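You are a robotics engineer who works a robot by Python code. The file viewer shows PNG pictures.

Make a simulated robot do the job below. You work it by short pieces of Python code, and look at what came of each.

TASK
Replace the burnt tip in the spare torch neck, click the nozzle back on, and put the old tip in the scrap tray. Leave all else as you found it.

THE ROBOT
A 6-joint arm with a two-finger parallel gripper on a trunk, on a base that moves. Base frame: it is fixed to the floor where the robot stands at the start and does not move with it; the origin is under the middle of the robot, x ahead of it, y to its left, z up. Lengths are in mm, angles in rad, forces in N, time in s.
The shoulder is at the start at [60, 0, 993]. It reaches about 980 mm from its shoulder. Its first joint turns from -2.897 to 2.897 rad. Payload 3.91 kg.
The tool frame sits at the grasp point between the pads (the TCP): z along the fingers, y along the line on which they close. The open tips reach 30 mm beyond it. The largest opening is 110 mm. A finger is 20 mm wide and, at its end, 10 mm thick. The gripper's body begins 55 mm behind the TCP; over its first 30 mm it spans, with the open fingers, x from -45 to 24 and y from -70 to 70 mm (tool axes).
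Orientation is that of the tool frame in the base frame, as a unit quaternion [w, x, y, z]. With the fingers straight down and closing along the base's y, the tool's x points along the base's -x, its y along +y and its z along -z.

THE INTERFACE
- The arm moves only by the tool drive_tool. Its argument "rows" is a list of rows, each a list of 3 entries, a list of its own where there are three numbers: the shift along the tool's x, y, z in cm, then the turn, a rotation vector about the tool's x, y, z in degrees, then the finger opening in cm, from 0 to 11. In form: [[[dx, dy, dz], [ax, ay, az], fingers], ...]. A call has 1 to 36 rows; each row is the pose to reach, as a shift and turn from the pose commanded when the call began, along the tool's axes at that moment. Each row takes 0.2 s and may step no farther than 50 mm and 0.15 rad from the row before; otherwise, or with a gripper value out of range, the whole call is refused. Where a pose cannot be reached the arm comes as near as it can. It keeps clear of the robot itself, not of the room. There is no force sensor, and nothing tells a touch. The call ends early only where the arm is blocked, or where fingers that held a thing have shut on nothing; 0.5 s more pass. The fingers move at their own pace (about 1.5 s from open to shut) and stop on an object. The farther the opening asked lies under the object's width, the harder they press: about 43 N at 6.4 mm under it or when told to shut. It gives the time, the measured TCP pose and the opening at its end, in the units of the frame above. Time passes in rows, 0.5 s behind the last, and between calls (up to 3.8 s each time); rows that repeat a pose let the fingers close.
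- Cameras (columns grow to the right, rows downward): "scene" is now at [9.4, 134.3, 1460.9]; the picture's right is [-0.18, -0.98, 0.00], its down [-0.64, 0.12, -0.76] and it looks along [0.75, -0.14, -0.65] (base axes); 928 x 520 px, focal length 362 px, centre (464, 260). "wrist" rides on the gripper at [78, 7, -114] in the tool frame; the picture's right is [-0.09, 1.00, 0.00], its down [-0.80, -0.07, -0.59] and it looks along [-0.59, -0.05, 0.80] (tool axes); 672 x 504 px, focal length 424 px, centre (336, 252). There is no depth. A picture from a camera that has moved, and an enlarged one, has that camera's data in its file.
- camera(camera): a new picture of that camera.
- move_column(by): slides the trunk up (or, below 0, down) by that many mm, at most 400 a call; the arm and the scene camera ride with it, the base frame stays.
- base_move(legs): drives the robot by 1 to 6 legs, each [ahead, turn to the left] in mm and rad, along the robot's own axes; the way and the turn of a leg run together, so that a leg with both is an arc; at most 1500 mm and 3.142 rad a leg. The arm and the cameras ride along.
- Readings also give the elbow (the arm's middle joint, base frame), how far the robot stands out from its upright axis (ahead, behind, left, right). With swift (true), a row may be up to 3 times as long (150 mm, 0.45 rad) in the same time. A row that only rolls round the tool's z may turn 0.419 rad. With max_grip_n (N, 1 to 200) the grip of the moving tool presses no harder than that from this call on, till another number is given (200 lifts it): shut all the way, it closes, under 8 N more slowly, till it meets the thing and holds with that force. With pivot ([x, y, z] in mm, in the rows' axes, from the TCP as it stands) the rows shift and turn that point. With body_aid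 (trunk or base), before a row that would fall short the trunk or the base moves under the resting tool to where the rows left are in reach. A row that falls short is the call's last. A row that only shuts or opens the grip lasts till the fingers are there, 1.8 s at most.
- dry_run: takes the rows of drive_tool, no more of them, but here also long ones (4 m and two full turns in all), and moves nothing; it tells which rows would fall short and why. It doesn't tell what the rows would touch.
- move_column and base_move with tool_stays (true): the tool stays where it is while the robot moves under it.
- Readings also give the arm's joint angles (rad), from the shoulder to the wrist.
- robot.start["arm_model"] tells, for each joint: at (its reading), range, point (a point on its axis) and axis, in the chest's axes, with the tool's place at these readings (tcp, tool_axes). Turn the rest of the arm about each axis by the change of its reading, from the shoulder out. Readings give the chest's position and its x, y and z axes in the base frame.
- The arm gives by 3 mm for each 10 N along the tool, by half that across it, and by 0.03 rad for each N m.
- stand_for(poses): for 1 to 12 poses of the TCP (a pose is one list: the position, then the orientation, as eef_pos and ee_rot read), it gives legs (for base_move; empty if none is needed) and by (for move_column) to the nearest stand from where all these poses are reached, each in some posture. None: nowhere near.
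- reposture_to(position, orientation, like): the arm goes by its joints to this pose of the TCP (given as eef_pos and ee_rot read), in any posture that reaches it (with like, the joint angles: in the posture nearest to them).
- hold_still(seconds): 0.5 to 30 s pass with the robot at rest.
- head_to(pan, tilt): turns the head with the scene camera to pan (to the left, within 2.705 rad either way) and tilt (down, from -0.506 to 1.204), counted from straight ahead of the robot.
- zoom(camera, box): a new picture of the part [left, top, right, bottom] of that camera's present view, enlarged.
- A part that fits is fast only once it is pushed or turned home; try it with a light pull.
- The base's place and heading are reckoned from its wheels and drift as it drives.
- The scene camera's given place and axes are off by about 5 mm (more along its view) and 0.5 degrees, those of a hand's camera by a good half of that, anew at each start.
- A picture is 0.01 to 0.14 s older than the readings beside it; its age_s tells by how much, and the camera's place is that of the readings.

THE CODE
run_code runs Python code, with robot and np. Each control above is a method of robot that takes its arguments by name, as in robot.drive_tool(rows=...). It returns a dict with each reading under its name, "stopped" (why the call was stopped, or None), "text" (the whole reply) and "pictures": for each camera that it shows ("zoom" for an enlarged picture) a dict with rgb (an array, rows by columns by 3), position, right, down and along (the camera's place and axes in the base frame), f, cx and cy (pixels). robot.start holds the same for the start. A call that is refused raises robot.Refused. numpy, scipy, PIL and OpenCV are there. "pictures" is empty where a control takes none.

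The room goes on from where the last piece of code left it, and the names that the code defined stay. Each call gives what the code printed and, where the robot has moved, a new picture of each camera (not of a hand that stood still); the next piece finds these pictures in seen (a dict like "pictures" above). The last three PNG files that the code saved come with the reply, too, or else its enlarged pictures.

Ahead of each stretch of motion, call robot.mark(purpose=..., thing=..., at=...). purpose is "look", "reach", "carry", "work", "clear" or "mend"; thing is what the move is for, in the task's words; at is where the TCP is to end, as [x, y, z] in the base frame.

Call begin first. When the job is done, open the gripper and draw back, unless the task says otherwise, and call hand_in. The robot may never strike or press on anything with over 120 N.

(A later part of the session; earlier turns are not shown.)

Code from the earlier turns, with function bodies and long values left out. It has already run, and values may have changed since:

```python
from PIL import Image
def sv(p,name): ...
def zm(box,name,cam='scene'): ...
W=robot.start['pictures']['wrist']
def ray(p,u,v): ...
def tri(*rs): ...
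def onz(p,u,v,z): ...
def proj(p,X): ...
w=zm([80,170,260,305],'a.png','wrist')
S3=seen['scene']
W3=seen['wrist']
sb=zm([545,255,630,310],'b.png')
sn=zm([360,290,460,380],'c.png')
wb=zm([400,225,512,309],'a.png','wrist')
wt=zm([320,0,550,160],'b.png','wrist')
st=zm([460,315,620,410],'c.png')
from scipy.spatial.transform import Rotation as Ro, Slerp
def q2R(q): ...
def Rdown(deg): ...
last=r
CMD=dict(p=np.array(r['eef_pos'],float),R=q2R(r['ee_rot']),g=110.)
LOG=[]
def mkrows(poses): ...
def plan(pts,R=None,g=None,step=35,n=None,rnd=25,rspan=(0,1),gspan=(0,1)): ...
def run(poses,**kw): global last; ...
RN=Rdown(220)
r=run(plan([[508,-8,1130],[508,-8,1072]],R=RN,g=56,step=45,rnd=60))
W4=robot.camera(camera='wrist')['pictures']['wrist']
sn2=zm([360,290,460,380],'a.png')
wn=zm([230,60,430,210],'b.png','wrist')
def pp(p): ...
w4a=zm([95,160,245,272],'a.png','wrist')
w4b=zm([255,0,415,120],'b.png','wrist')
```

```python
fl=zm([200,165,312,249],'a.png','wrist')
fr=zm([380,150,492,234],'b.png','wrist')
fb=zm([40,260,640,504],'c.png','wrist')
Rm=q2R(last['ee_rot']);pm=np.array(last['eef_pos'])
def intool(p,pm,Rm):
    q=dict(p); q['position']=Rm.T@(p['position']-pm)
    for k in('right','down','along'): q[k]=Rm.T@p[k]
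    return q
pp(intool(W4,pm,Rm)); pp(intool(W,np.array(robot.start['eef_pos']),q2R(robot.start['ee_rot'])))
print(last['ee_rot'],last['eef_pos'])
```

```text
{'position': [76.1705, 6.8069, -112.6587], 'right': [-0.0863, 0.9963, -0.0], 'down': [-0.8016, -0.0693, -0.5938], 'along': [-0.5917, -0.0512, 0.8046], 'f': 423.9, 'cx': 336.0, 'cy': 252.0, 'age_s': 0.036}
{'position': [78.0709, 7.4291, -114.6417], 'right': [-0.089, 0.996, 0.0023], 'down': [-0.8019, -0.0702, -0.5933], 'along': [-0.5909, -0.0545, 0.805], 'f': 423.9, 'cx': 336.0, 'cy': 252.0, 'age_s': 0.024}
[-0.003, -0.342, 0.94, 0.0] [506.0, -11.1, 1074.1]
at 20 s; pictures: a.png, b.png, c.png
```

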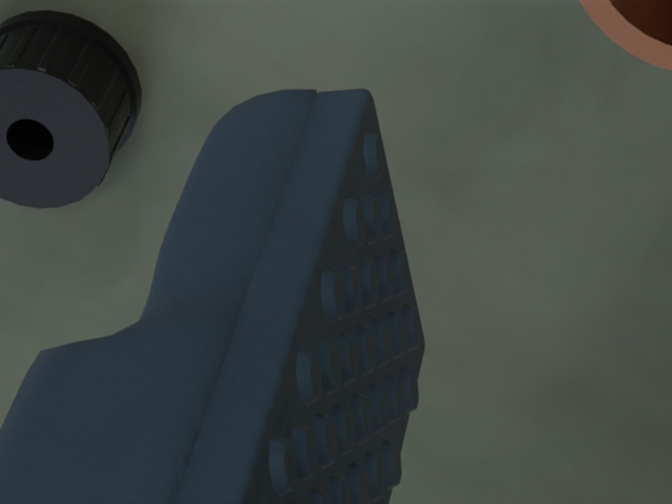

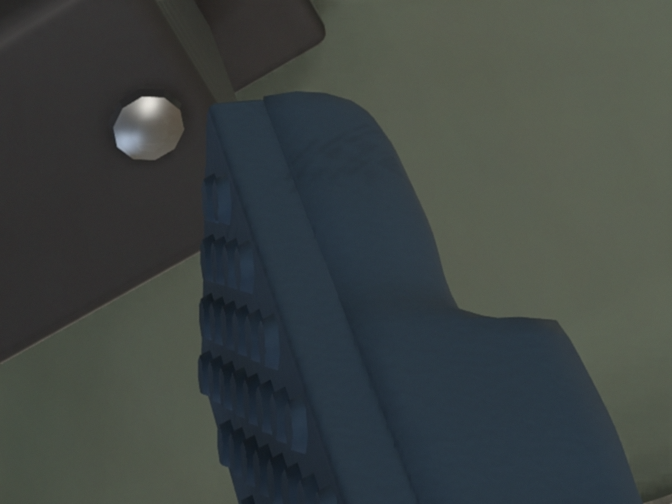

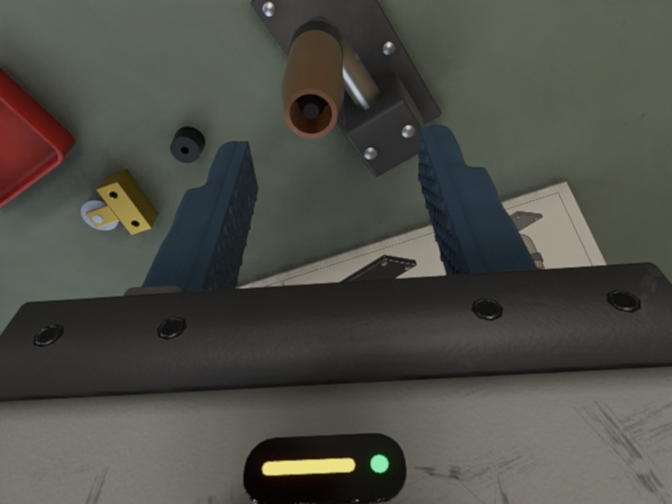

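```python
from scipy.optimize import least_squares
def camR(p):
    M=np.c_[p['right'],p['down'],p['along']]; u,_,vt=np.linalg.svd(M); return u@vt
MS=[(W,robot.start['eef_pos'],robot.start['ee_rot']),(W3,[697.4,-233.0,1226.3],[0.001,-0.157,0.988,-0.001]),(W4,last['eef_pos'],last['ee_rot'])]
for p,e,q in MS: print(q2R(q).T@(p['position']-np.array(e)), Ro.from_matrix(q2R(q).T@camR(p)).as_rotvec(degrees=True))
MR=Ro.from_matrix([q2R(q).T@camR(p) for p,e,q in MS]).mean().as_matrix(); MP=np.array([77.7,6.9,-114.0])
def tool_of(p):
    R=camR(p)@MR.T; return p['position']-R@MP,R
for p in (W3,W4):
    t,R=tool_of(p); print(t,R[:,2],np.degrees(np.arctan2(R[1,0],R[0,0]))%360)
def kind(p): return 'w' if p['rgb'].shape[1]==672 else 's'
CAL=np.zeros(12)
def cor(p,cal=None):
    cal=CAL if cal is None else cal
    c=cal[:6] if kind(p)=='w' else cal[6:]
    R=camR(p); q=dict(p); q['position']=p['position']+R@c[:3]; R=R@Ro.from_rotvec(np.radians(c[3:])).as_matrix()
    q['right'],q['down'],q['along']=R.T; return q
def cort(p,cal=None):
    t,R=tool_of(p); return intool(cor(p,cal),t,R)
OBS={'knob':[(st,138.5,157),(wt,609,73),(w4a,493,127.5)],'h1':[(st,338,146),(wt,452,251),(w4a,207.5,305.5)],'h2':[(st,341.5,80),(wt,494,313),(w4a,294.5,419.5)],'pin':[(st,410,120),(wt,414.5,330),(w4a,144,403)],
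's1':[(sn,383,464),(w4b,356.5,69.5)],'s2':[(sn,542.5,453),(w4b,106,260.5)],'s3':[(sn,394,299.5),(w4b,555.5,407.5)],'s5':[(sn,498,115),(wn,473,440)],
'noz':[(sn,412,74.5),(wn,294,320)],
'tiptop':[(sb,489,253.5),(wb,289.5,269.5)],'hole':[(sb,426.5,166),(wb,413,331)],'c_nl':[(sb,380,380),(wb,295,93)],'c_nr':[(sb,588,391),(wb,129,218)],'c_fl':[(sb,317,105),(wb,550,320)],'c_fr':[(sb,508,115),(wb,386,431)],'b_nl':[(sb,370,418),(wb,283,61)],
'brass_b':[(st,304,197),(w4a,261,201),(wt,447,201)]}
FOBS=[(fl,371,88,[10,-28.1,30]),(fl,425,347,[-10,-28.1,30]),(fr,210,102,[10,28.1,30]),(w,419,57,[10,-55,30]),(w,470,214,[-10,-55,30])]
for p,u,v,X in FOBS: print(X,onz(cort(p),u,v,30))
SAMEZ=[('s1','s2'),('s1','s3'),('h1','h2'),('hole','c_nl'),('hole','c_nr'),('hole','c_fl'),('hole','c_fr'),('b_nl','brass_b')]
def BA(show=True):
    global CAL,PT
    names=list(OBS)
    x0=np.r_[CAL,0,0,0,np.concatenate([tri(*[ray(cor(p),u,v) for p,u,v in OBS[n]])[0] for n in names])]
    def res(x):
        cal=x[:12];P=dict(zip(names,x[15:].reshape(-1,3)));r=[]
        C={}
        for n in names:
            for p,u,v in OBS[n]:
                if id(p) not in C: C[id(p)]=cor(p,cal)
                r+=list((proj(C[id(p)],P[n])-[u,v])/p['f']/0.0007)
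        for p,u,v,X in FOBS:
            X=np.array(X,float); X=X+[np.sign(X[0])*x[12],np.sign(X[1])*x[13],x[14]]
            r+=list((proj(cort(p,cal),X)-[u,v])/p['f']/0.0012)
        for a,b in SAMEZ: r.append((P[a][2]-P[b][2])/0.4)
        r+=list(cal/[3,3,4,.3,.3,.3,5,5,8,.5,.5,.5])+list(x[12:15]/0.5)
        return np.array(r)
    s_=least_squares(res,x0); CAL=s_.x[:12]; PT=dict(zip(names,s_.x[15:].reshape(-1,3)))
    sd=np.sqrt(np.diag(np.linalg.inv(s_.jac.T@s_.jac)))
    print('cal',s_.x[:15],'\nsd',sd[:15],'rms',np.sqrt(np.mean(s_.fun**2)),'max',abs(s_.fun).max())
    if show:
        for i,n in enumerate(names): print(n,PT[n],sd[15+3*i:18+3*i])
BA()
```

```text
[  78.07    7.43 -114.64] [-27.43 -30.19  91.52]
[  78.03    6.31 -115.04] [-27.55 -30.01  91.54]
[  76.17    6.81 -112.66] [-27.59 -30.08  91.41]
[ 697.16 -233.56 1227.29] [ 0. -0. -1.] 198.03998996312234
[ 507.19  -10.01 1072.8 ] [-0.01 -0.   -1.  ] 220.0725476283067
[10, -28.1, 30] [  7.97 -27.22  30.  ]
[-10, -28.1, 30] [-11.23 -27.27  30.  ]
[10, 28.1, 30] [ 8.11 29.86 30.  ]
[10, -55, 30] [  7.96 -53.89  30.  ]
[-10, -55, 30] [-11.06 -53.84  30.  ]
cal [-0.97 -0.63 -1.39  0.16 -0.17 -0.02  0.74 -0.06 -6.42  0.18  0.04 -0.53
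 -0.38  0.51  0.02] 
sd [0.51 0.73 1.11 0.22 0.18 0.05 2.1  2.69 1.76 0.23 0.18 0.18 0.12 0.24
 0.49] rms 0.2716121294635741 max 1.0525554045187995
knob [643.53 -51.73 866.29] [1.41 0.81 1.57]
h1 [709.27 -81.48 870.93] [1.44 0.92 1.35]
h2 [726.49 -56.83 870.86] [1.51 0.98 1.35]
pin [739.04 -83.73 871.91] [1.49 1.   1.35]
s1 [474.66 -31.48 858.46] [0.89 0.62 2.12]
s2 [523.1  -50.14 858.46] [1.08 0.64 2.1 ]
s3 [497.99  29.04 858.47] [1.02 0.87 2.16]
s5 [547.91  47.41 912.15] [1.22 1.02 2.28]
noz [ 505.86  -22.07 1021.94] [0.76 0.46 1.83]
tiptop [941.26 -21.95 886.23] [3.69 3.17 4.64]
hole [968.58  26.13 863.57] [3.13 3.12 3.54]
c_nl [908.52 -28.78 863.56] [2.69 2.6  3.54]
c_nr [951.28 -53.38 863.58] [3.01 2.54 3.55]
c_fl [957.83  57.18 863.57] [3.06 3.33 3.56]
c_fr [1000.88   32.7   863.56] [3.4  3.25 3.56]
b_nl [909.36 -28.33 849.3 ] [2.29 1.74 1.5 ]
brass_b [696.74 -83.05 849.3 ] [1.51 0.96 1.46]
at 20 s; pictures: none, as the robot has not moved
```

```python
import cv2
def now():
    p=robot.camera(camera='wrist')['pictures']['wrist']; t,R=tool_of(p)
    print('tool(cam)',t,'minus cmd',t-CMD['p'],'tilt deg (z axis x,y)',np.degrees(R[:2,2]),'yaw',round(np.degrees(np.arctan2(R[1,0],R[0,0]))%360,2))
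    MS.append((p,last['eef_pos'],last['ee_rot']))
    return p,t,R
r=run(plan([[506.5,-20.5,1058],[506.5,-20.5,1018]],g=46,step=20,rnd=12))
W5,t,R=now()
print(proj(cor(W5),PT['noz']))
w5=zm([240,120,450,280],'a.png','wrist')
w5b=zm([240,0,450,158],'b.png','wrist')
s5=zm([350,260,470,370],'c.png')
```

```text
stopped None | cmd [ 506.5  -20.5 1018. ] meas [505.3, -20.2, 1017.0] err [-1.2  0.3 -1. ] rot err deg [-0.12  0.32 -0.01] grip 46.0 chest [502.6, -618.2, 993.7] joints [-1.347, 0.496, 0.0, 1.461, 0.007, 1.187, 0.962]
["joints allow a turn about the tool's z of: [1.92, -3.84]"]
tool(cam) [ 505.32  -21.84 1018.12] minus cmd [-1.18 -1.34  0.12] tilt deg (z axis x,y) [-0.28 -0.08] yaw 219.96
[338.75 247.88]
at 21 s; pictures: scene, wrist, a.png, b.png, c.png
```

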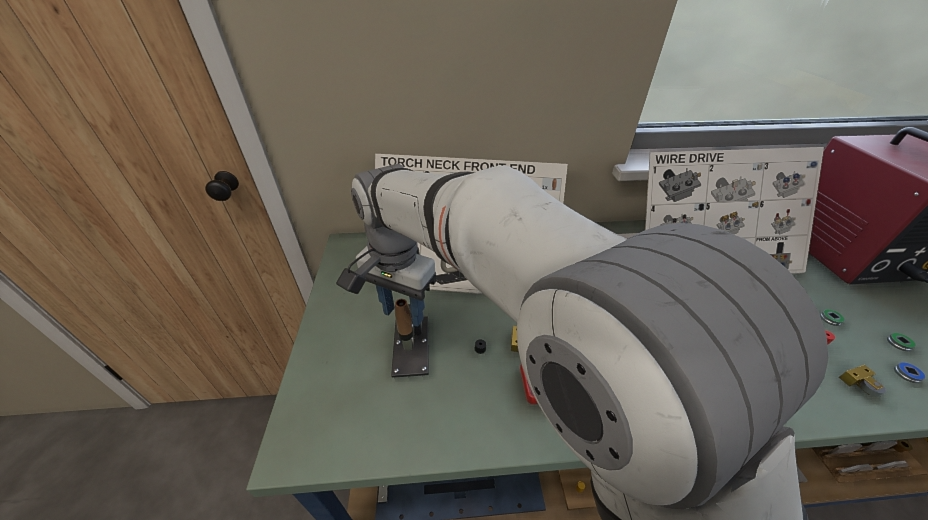

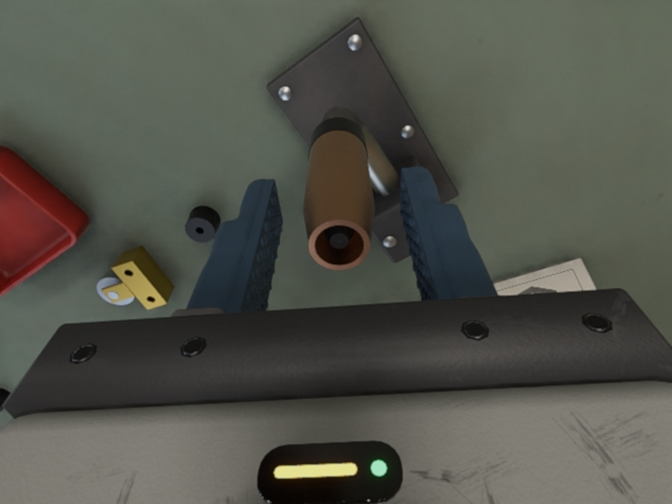

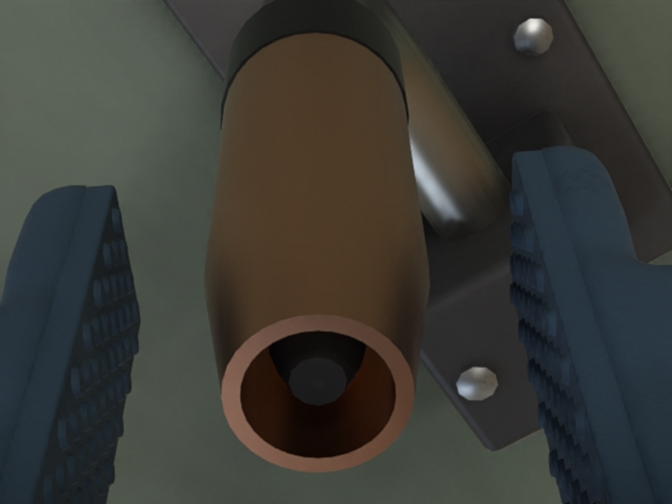

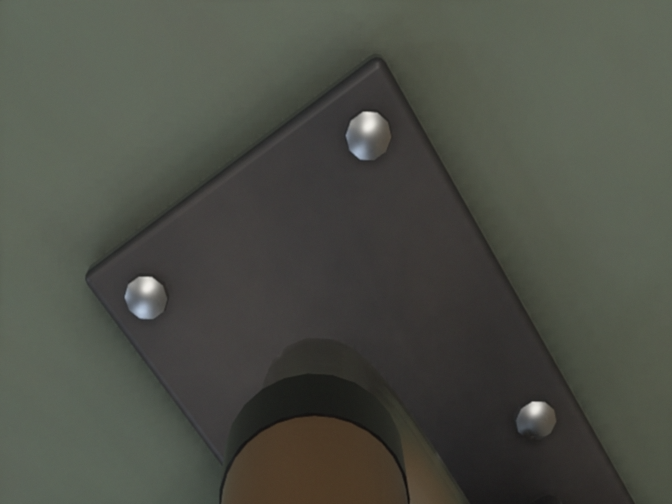

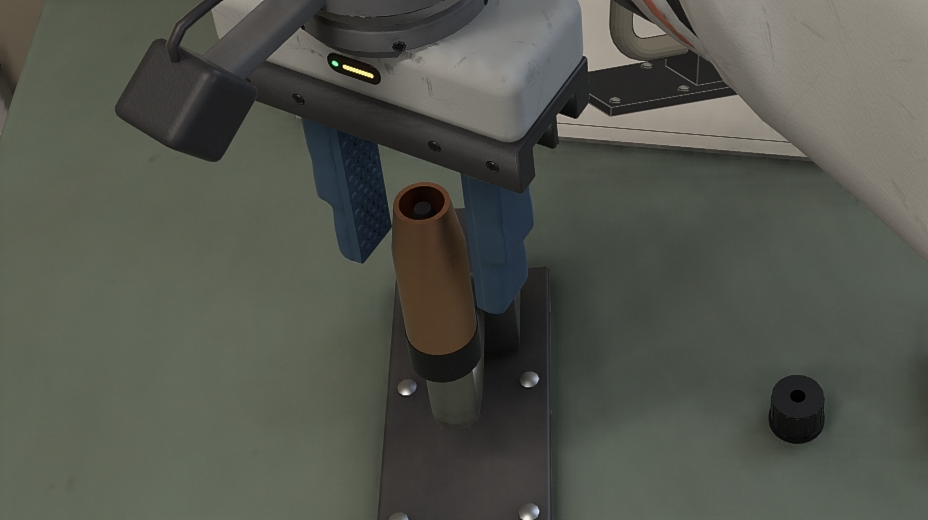

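```python
OBS['noz']=[(sn,412,74.3),(wn,294,321),(w5,318.3,397.5)]
OBS['oldtip']=[(sn,413,80),(wn,294.5,314),(w5,318,382)]
OBS['s1'].append((w5b,368.5,135.5));OBS['s2'].append((w5b,145.5,297.5));OBS['s3'].append((w5b,536,420));OBS['s5'].append((w5,477,384))
BA()
def circ(c,r,n=72,R=np.eye(3)):
    a=np.linspace(0,2*np.pi,n); return np.array(c)+r*(np.c_[np.cos(a),np.sin(a),0*a]@R.T)
def over(p,circles,name,q=None,gain=1.6):
    im=np.clip(p['rgb'].astype(float)*gain,0,255).astype(np.uint8); im=cv2.resize(im,None,fx=2,fy=2,interpolation=cv2.INTER_CUBIC); q=cor(p) if q is None else q
    for c,r in circles:
        for X in circ(c,r):
            u,v=proj(q,X); cv2.circle(im,(int(round(2*u)),int(round(2*v))),1,(0,255,0),-1)
    Image.fromarray(im).save(name)
def fitcirc(obs,c0,r0,fr=cor):
    def res(x): return [np.linalg.norm(onz(fr(p),u,v,x[2])[:2]-x[:2])-x[3] for p,pts in obs for u,v in pts]
    s_=least_squares(res,np.r_[c0,r0]); return s_.x,np.abs(s_.fun).max()
N=PT['noz']
print('top',fitcirc([(w5,[(221.5,398),(415,390),(316,315),(320,472)]),(wn,[(214,320),(374,320),(295,246),(294,394)]),(sn,[(377,76),(447,73),(412,49),(412,100)])],N,10))
print('bottom',fitcirc([(w5,[(314,33),(223,112),(407,105),(250,59),(380,57)]),(wn,[(308,69),(229,140),(388,140)]),(sn,[(435,260),(394,237),(479,232)])],[N[0],N[1],945],12.5))
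over(w5,[(N,10),([N[0],N[1],N[2]-76],12.5),([N[0],N[1],N[2]-20],12.5)],'a.png')
over(sn,[(N,10),([N[0],N[1],N[2]-76],12.5),([N[0],N[1],N[2]-20],12.5)],'b.png')
```

```text
cal [-0.43  2.13 -0.08  1.14 -0.39  0.14  2.42 -3.97 -3.   -0.37 -0.13 -0.02
 -0.56  0.38  0.08] 
sd [0.3  0.55 1.08 0.15 0.1  0.04 1.81 2.14 1.57 0.19 0.14 0.14 0.12 0.23
 0.49] rms 0.6583364055176546 max 3.8041502839424566
knob [639.5  -54.04 867.44] [1.03 0.56 1.44]
h1 [705.01 -83.78 870.8 ] [1.08 0.6  1.31]
h2 [722.07 -59.42 870.63] [1.12 0.64 1.31]
pin [734.58 -86.16 871.46] [1.13 0.64 1.33]
s1 [472.2  -33.27 859.99] [0.64 0.47 1.81]
s2 [520.26 -52.18 859.99] [0.8  0.44 1.8 ]
s3 [495.58  26.53 859.96] [0.74 0.72 1.84]
s5 [546.19  45.39 911.87] [0.89 0.82 1.75]
noz [ 505.82  -21.92 1021.72] [0.55 0.35 1.27]
tiptop [935.27 -26.25 883.84] [3.33 2.6  4.46]
hole [961.55  20.67 861.62] [2.61 2.3  3.3 ]
c_nl [902.59 -32.87 861.61] [2.25 1.92 3.31]
c_nr [944.55 -57.71 861.63] [2.5  1.83 3.31]
c_fl [951.04  51.48 861.62] [2.56 2.48 3.32]
c_fr [993.15  26.73 861.61] [2.83 2.38 3.33]
b_nl [901.71 -33.68 849.83] [1.69 1.16 1.45]
brass_b [692.09 -85.51 849.86] [1.12 0.62 1.4 ]
oldtip [ 506.06  -21.79 1018.58] [0.55 0.35 1.28]
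top (array([ 505.93,  -21.86, 1021.33,    9.74]), np.float64(0.34892362886345296))
bottom (array([505.08, -22.64, 954.11,  13.17]), np.float64(0.3613301374377613))
at 21 s; pictures: a.png, b.png
```

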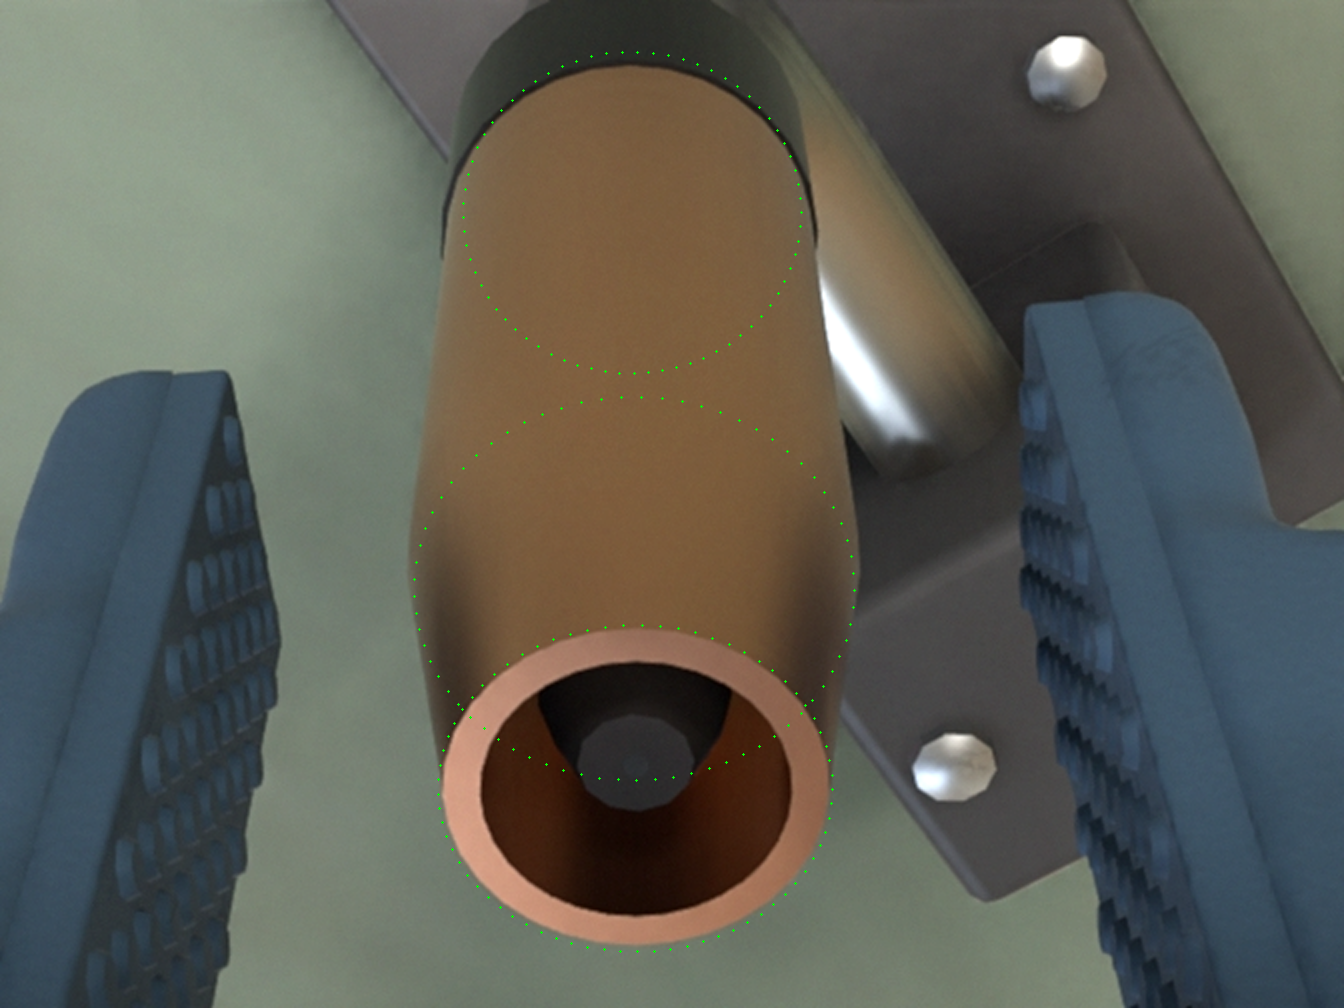

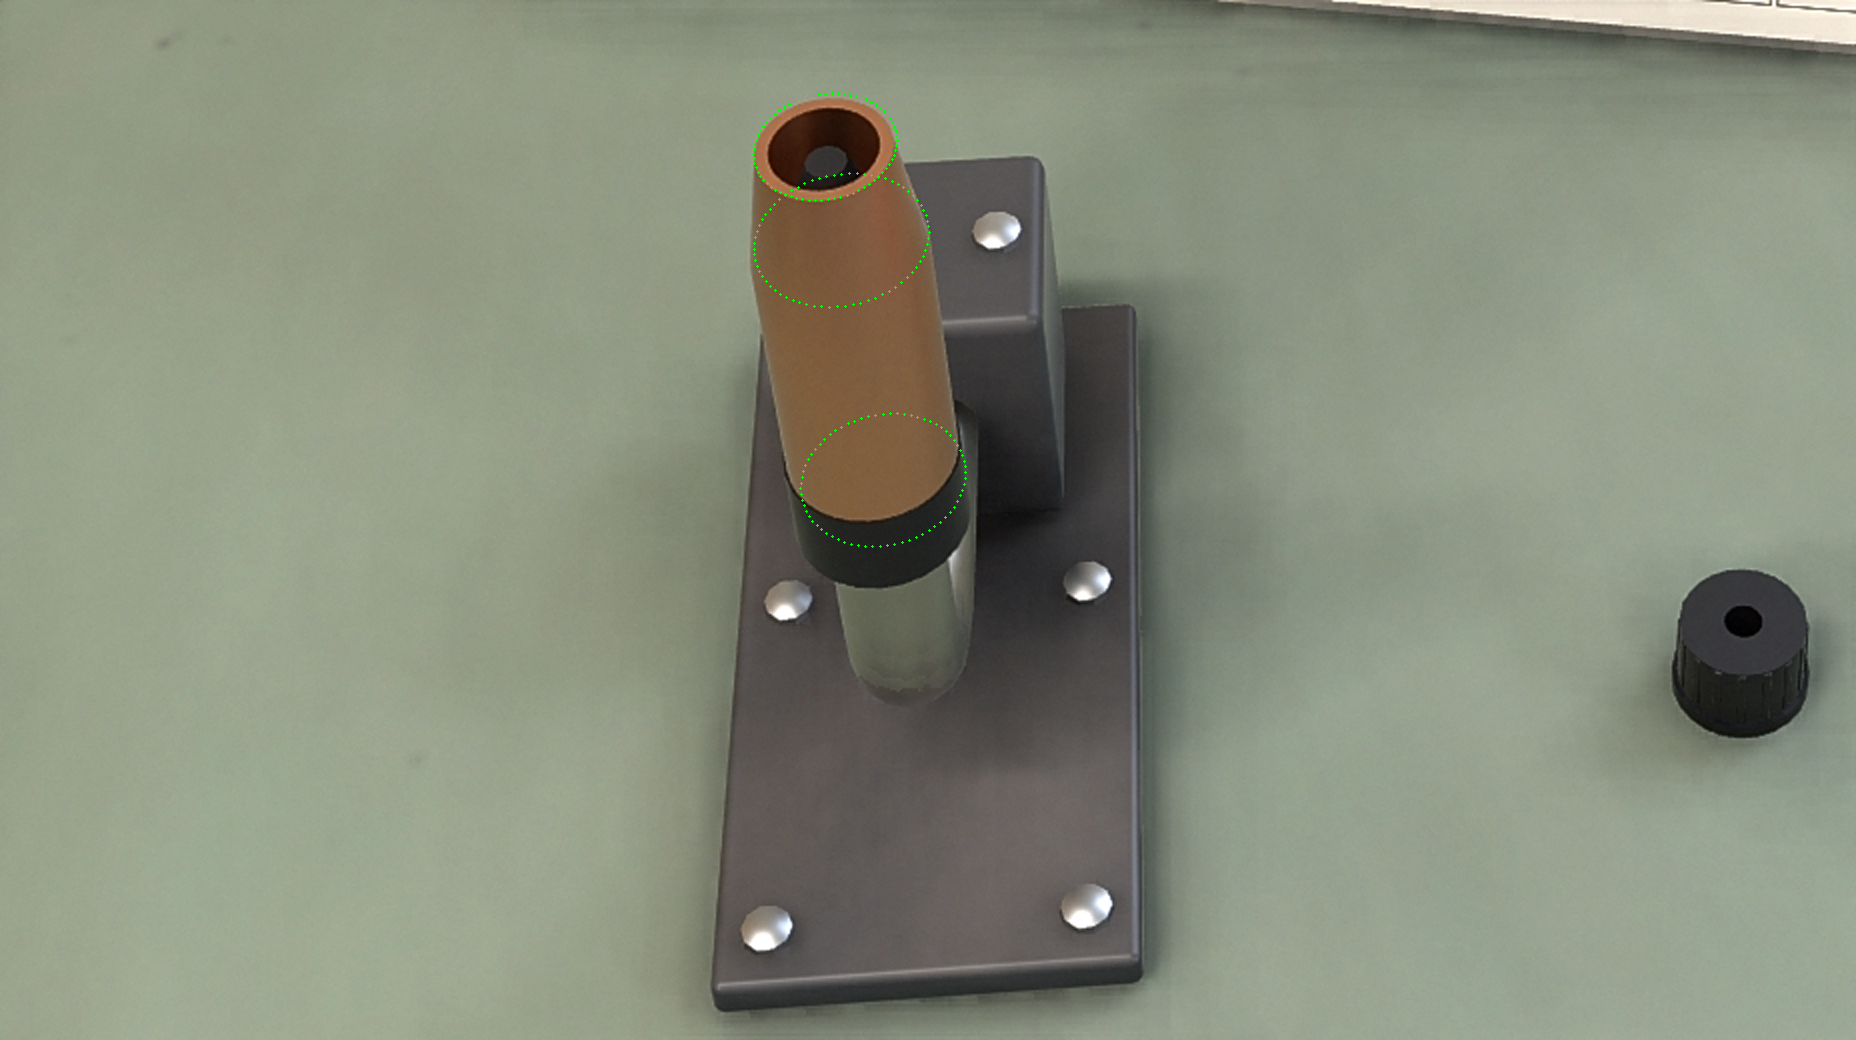

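```python
r=run(plan([[506.8,-20.6,997]],g=38,step=20))
r=run([(CMD['p'],CMD['R'],0)])
W6,t,R=now()
GN=dict(CMD)
w6=zm([240,130,450,310],'a.png','wrist')
w6b=zm([240,10,450,168],'b.png','wrist')
s6=zm([350,280,470,370],'c.png')
```

```text
stopped None | cmd [506.8 -20.6 997. ] meas [505.0, -22.3, 995.1] err [-1.8 -1.7 -1.9] rot err deg [-0.12  0.32 -0.01] grip 38.3 chest [502.6, -618.1, 993.7] joints [-1.349, 0.511, 0.0, 1.496, 0.007, 1.134, 0.963]
["joints allow a turn about the tool's z of: [1.92, -3.84]"]
stopped None | cmd [506.8 -20.6 997. ] meas [505.3, -21.9, 996.2] err [-1.5 -1.3 -0.8] rot err deg [-0.12  0.32 -0.01] grip 25.7 chest [502.6, -618.2, 993.7] joints [-1.349, 0.511, 0.0, 1.494, 0.007, 1.138, 0.963]
["joints allow a turn about the tool's z of: [1.92, -3.84]"]
tool(cam) [506.81 -20.38 998.85] minus cmd [0.01 0.22 1.85] tilt deg (z axis x,y) [-0.21 -0.02] yaw 219.92
at 23 s; pictures: scene, wrist, a.png, b.png, c.png
```

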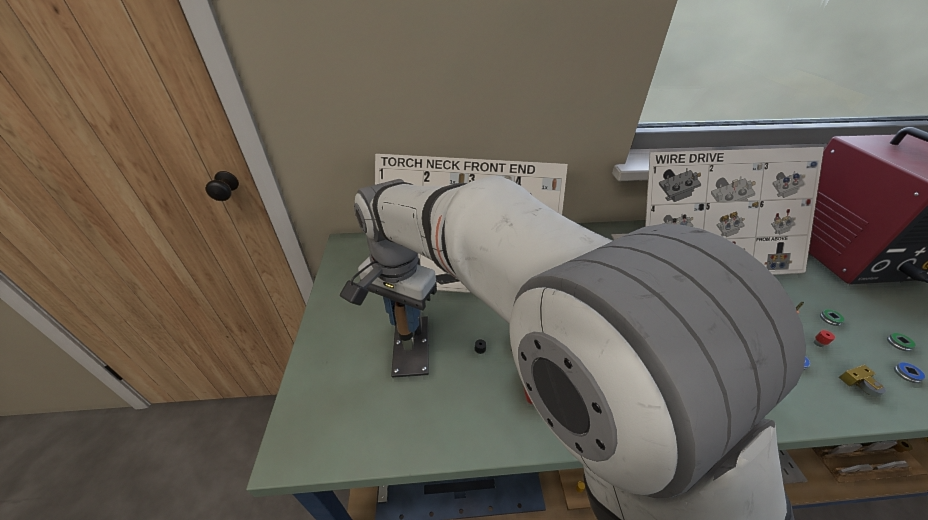

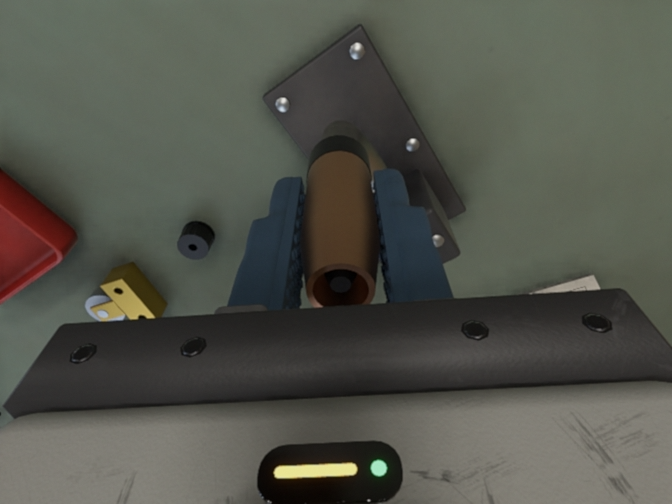

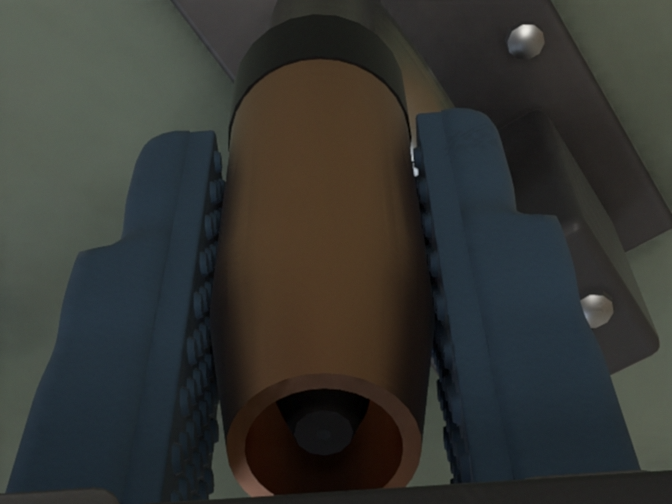

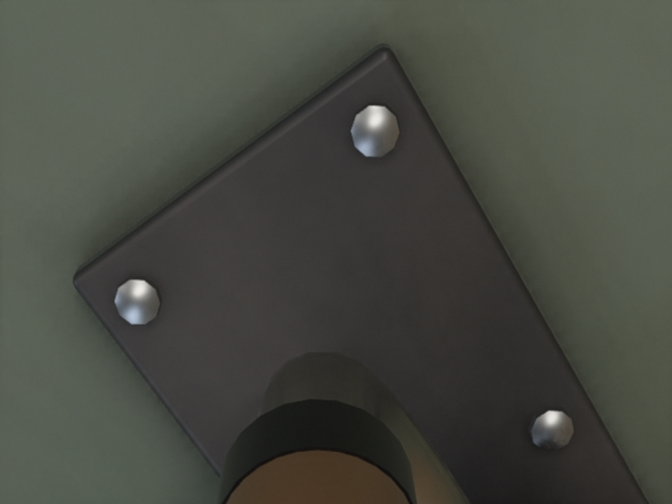

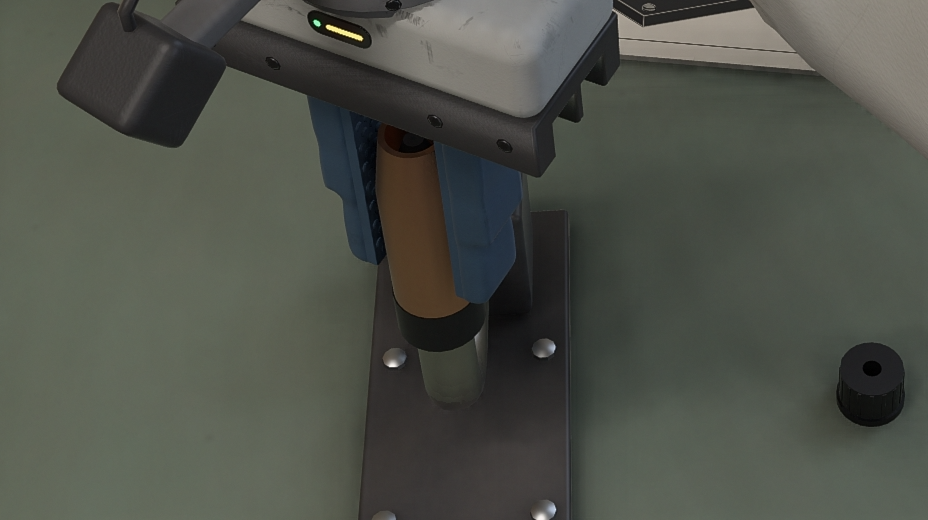

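```python
robot.mark(purpose='work',thing='nozzle (pull it off the neck)',at=[506.8,-20.6,1078])
r=run(plan([GN['p']+[0,0,18]],n=5))
W7,t,R=now()
w7=zm([240,130,450,310],'a.png','wrist')
w7b=zm([240,10,450,168],'b.png','wrist')
s7=zm([350,280,470,370],'c.png')
```

```text
stopped None | cmd [ 506.8  -20.6 1015. ] meas [505.4, -21.5, 1015.9] err [-1.4 -0.9  0.9] rot err deg [ 0.11  0.04 -0.01] grip 25.7 chest [502.6, -618.2, 993.8] joints [-1.351, 0.496, 0.0, 1.468, 0.002, 1.176, 0.967]
["joints allow a turn about the tool's z of: [1.92, -3.84]"]
tool(cam) [ 506.34  -21.29 1015.57] minus cmd [-0.46 -0.69  0.57] tilt deg (z axis x,y) [-0.01  0.23] yaw 220.0
at 24 s; pictures: scene, wrist, a.png, b.png, c.png
```

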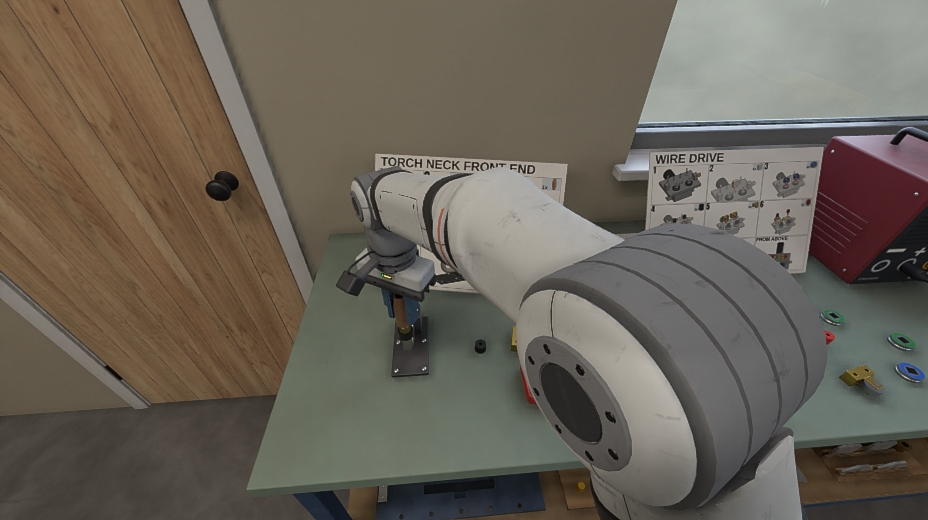

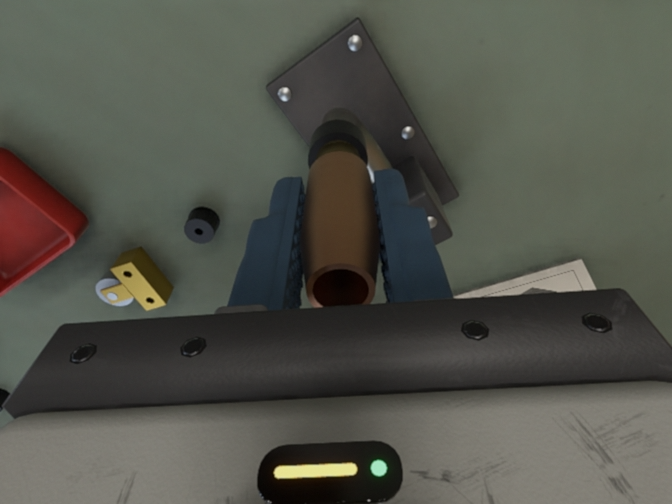

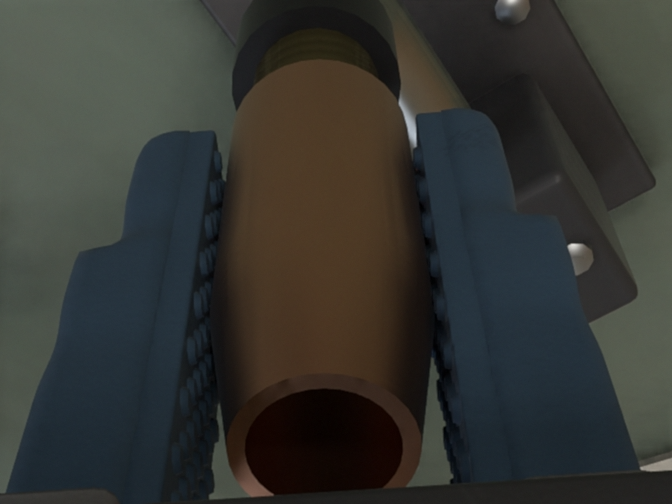

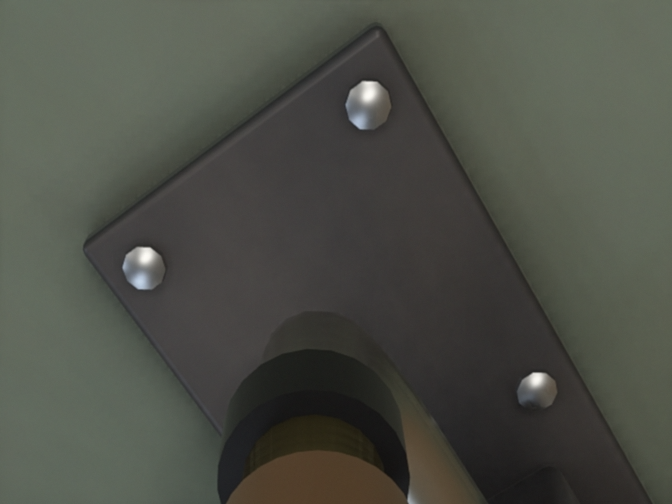

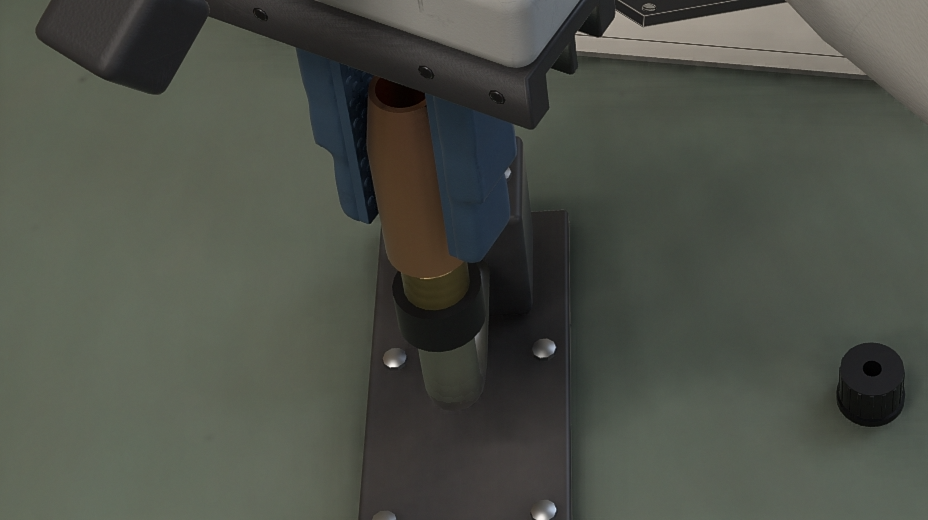

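```python
PARK=np.array([588,-135,891.])
robot.mark(purpose='carry',thing='nozzle',at=PARK.tolist())
p1=plan([GN['p']+[0,0,100],[588,-135,1097],PARK+[0,0,6]],step=38,rnd=26)
p1+=[(PARK+[0,0,2],RN,0),(PARK,RN,0)]
r=run(p1)
W8,t,R=now()
w8=zm([240,130,450,310],'a.png','wrist')
s8=zm([360,290,460,380],'b.png')
print(proj(cor(S3),PARK))
s8b=zm([390,330,550,420],'c.png')
```

```text
stopped None | cmd [ 588. -135.  891.] meas [586.9, -134.5, 892.7] err [-1.1  0.5  1.7] rot err deg [ 0.11  0.04 -0.01] grip 25.7 chest [502.6, -618.1, 993.7] joints [-1.201, 0.394, 0.0, 2.014, 0.002, 0.731, 0.815]
["joints allow a turn about the tool's z of: [2.094, -3.84]"]
tool(cam) [ 588.04 -135.53  893.58] minus cmd [ 0.04 -0.53  2.58] tilt deg (z axis x,y) [0.08 0.13] yaw 219.96
[476.3  381.57]
at 28 s; pictures: scene, wrist, a.png, b.png, c.png
```

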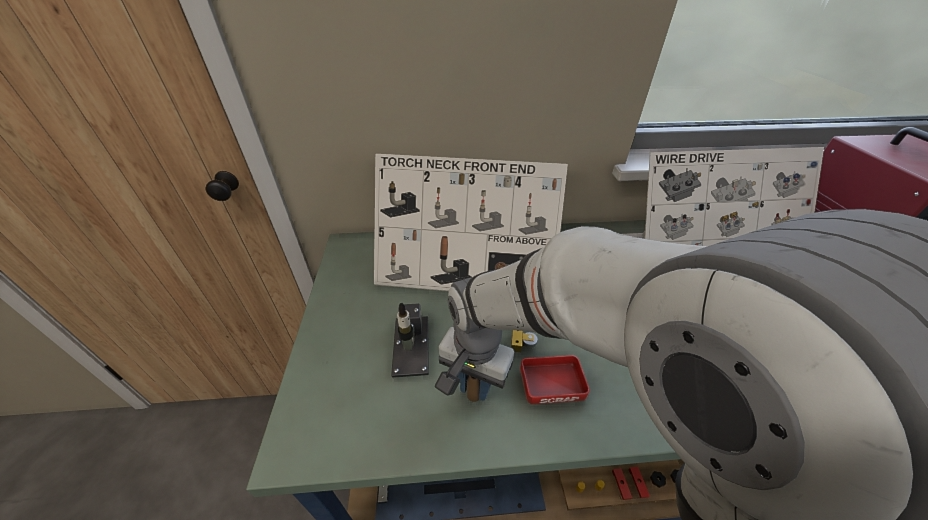

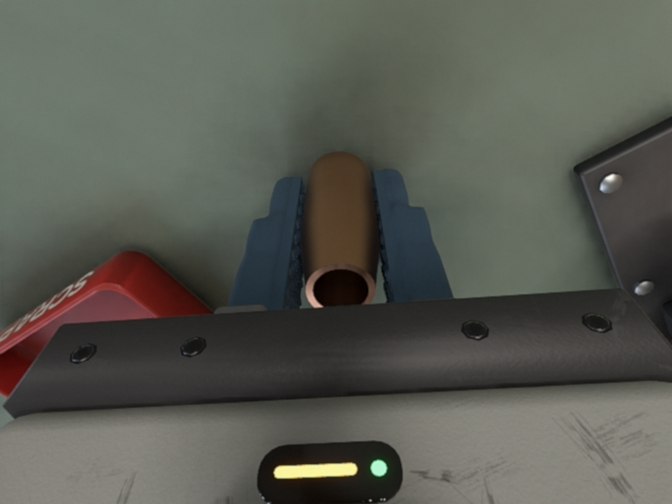

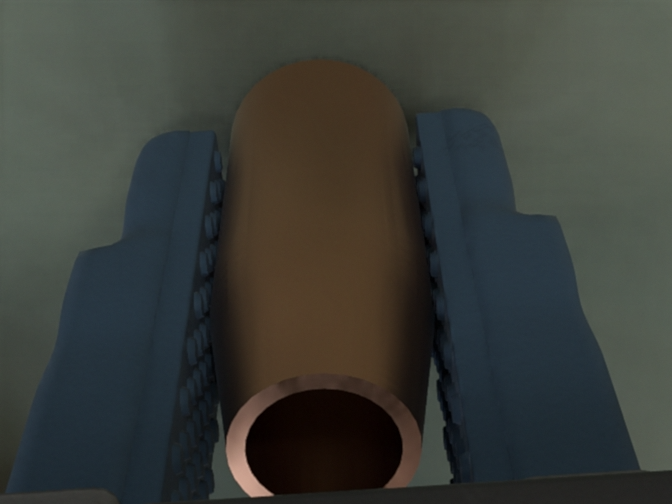

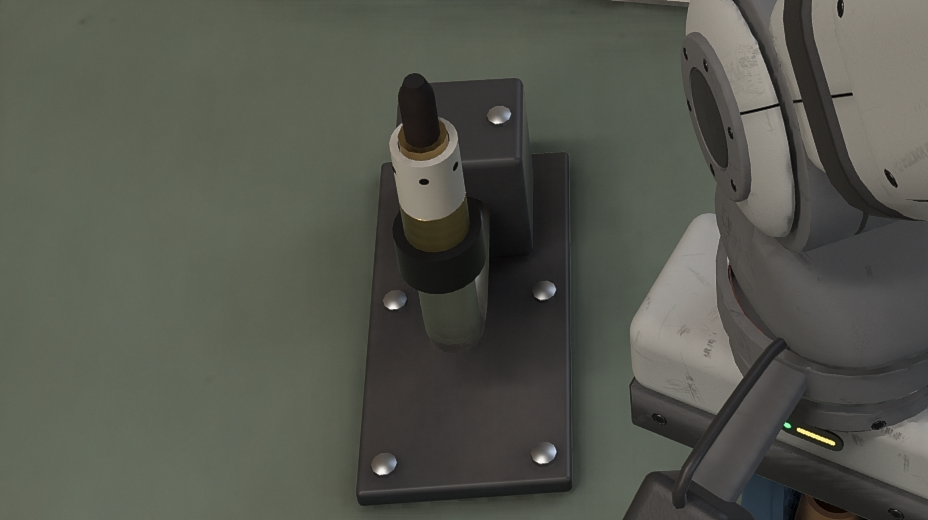

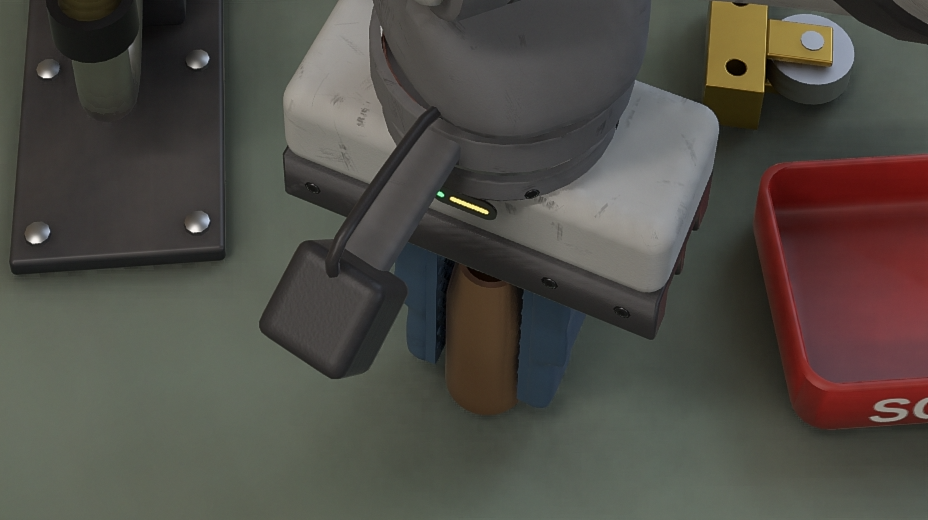

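```python
for zz in (990,994,998): print(zz,proj(cor(s8),[505.7,-22.1,zz]))
robot.mark(purpose='clear',thing='nozzle',at=(PARK+[0,0,80]).tolist())
r=run([(PARK,RN,42)])
w8o=zm([240,130,450,310],'a.png','wrist')
robot.mark(purpose='reach',thing='burnt tip',at=[506.8,-20.6,1027])
r=run(plan([[588,-135,1085],[506.8,-20.6,1085],[506.8,-20.6,1050]],g=28,gspan=(.4,.9),step=45,rnd=40))
W9,t,R=now()
w9=zm([280,130,400,220],'b.png','wrist')
w9b=zm([240,0,450,158],'c.png','wrist')
```

```text
990 [425.48 146.28]
994 [423.94 137.38]
998 [422.37 128.4 ]
stopped None | cmd [ 588. -135.  891.] meas [586.9, -134.4, 892.4] err [-1.1  0.6  1.4] rot err deg [-0.04  0.11 -0.01] grip 42.5 chest [502.6, -618.2, 993.7] joints [-1.201, 0.396, 0.0, 2.014, 0.002, 0.731, 0.815]
["joints allow a turn about the tool's z of: [2.094, -3.84]"]
stopped None | cmd [ 506.8  -20.6 1050. ] meas [504.5, -21.2, 1048.8] err [-2.3 -0.6 -1.2] rot err deg [ 0.11  0.04 -0.01] grip 28.7 chest [502.6, -618.1, 993.7] joints [-1.351, 0.473, 0.0, 1.41, 0.002, 1.257, 0.969]
["joints allow a turn about the tool's z of: [1.92, -3.84]"]
tool(cam) [ 505.57  -21.92 1049.78] minus cmd [-1.23 -1.32 -0.22] tilt deg (z axis x,y) [-0.03  0.14] yaw 220.03
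at 32 s; pictures: scene, wrist, a.png, b.png, c.png
```

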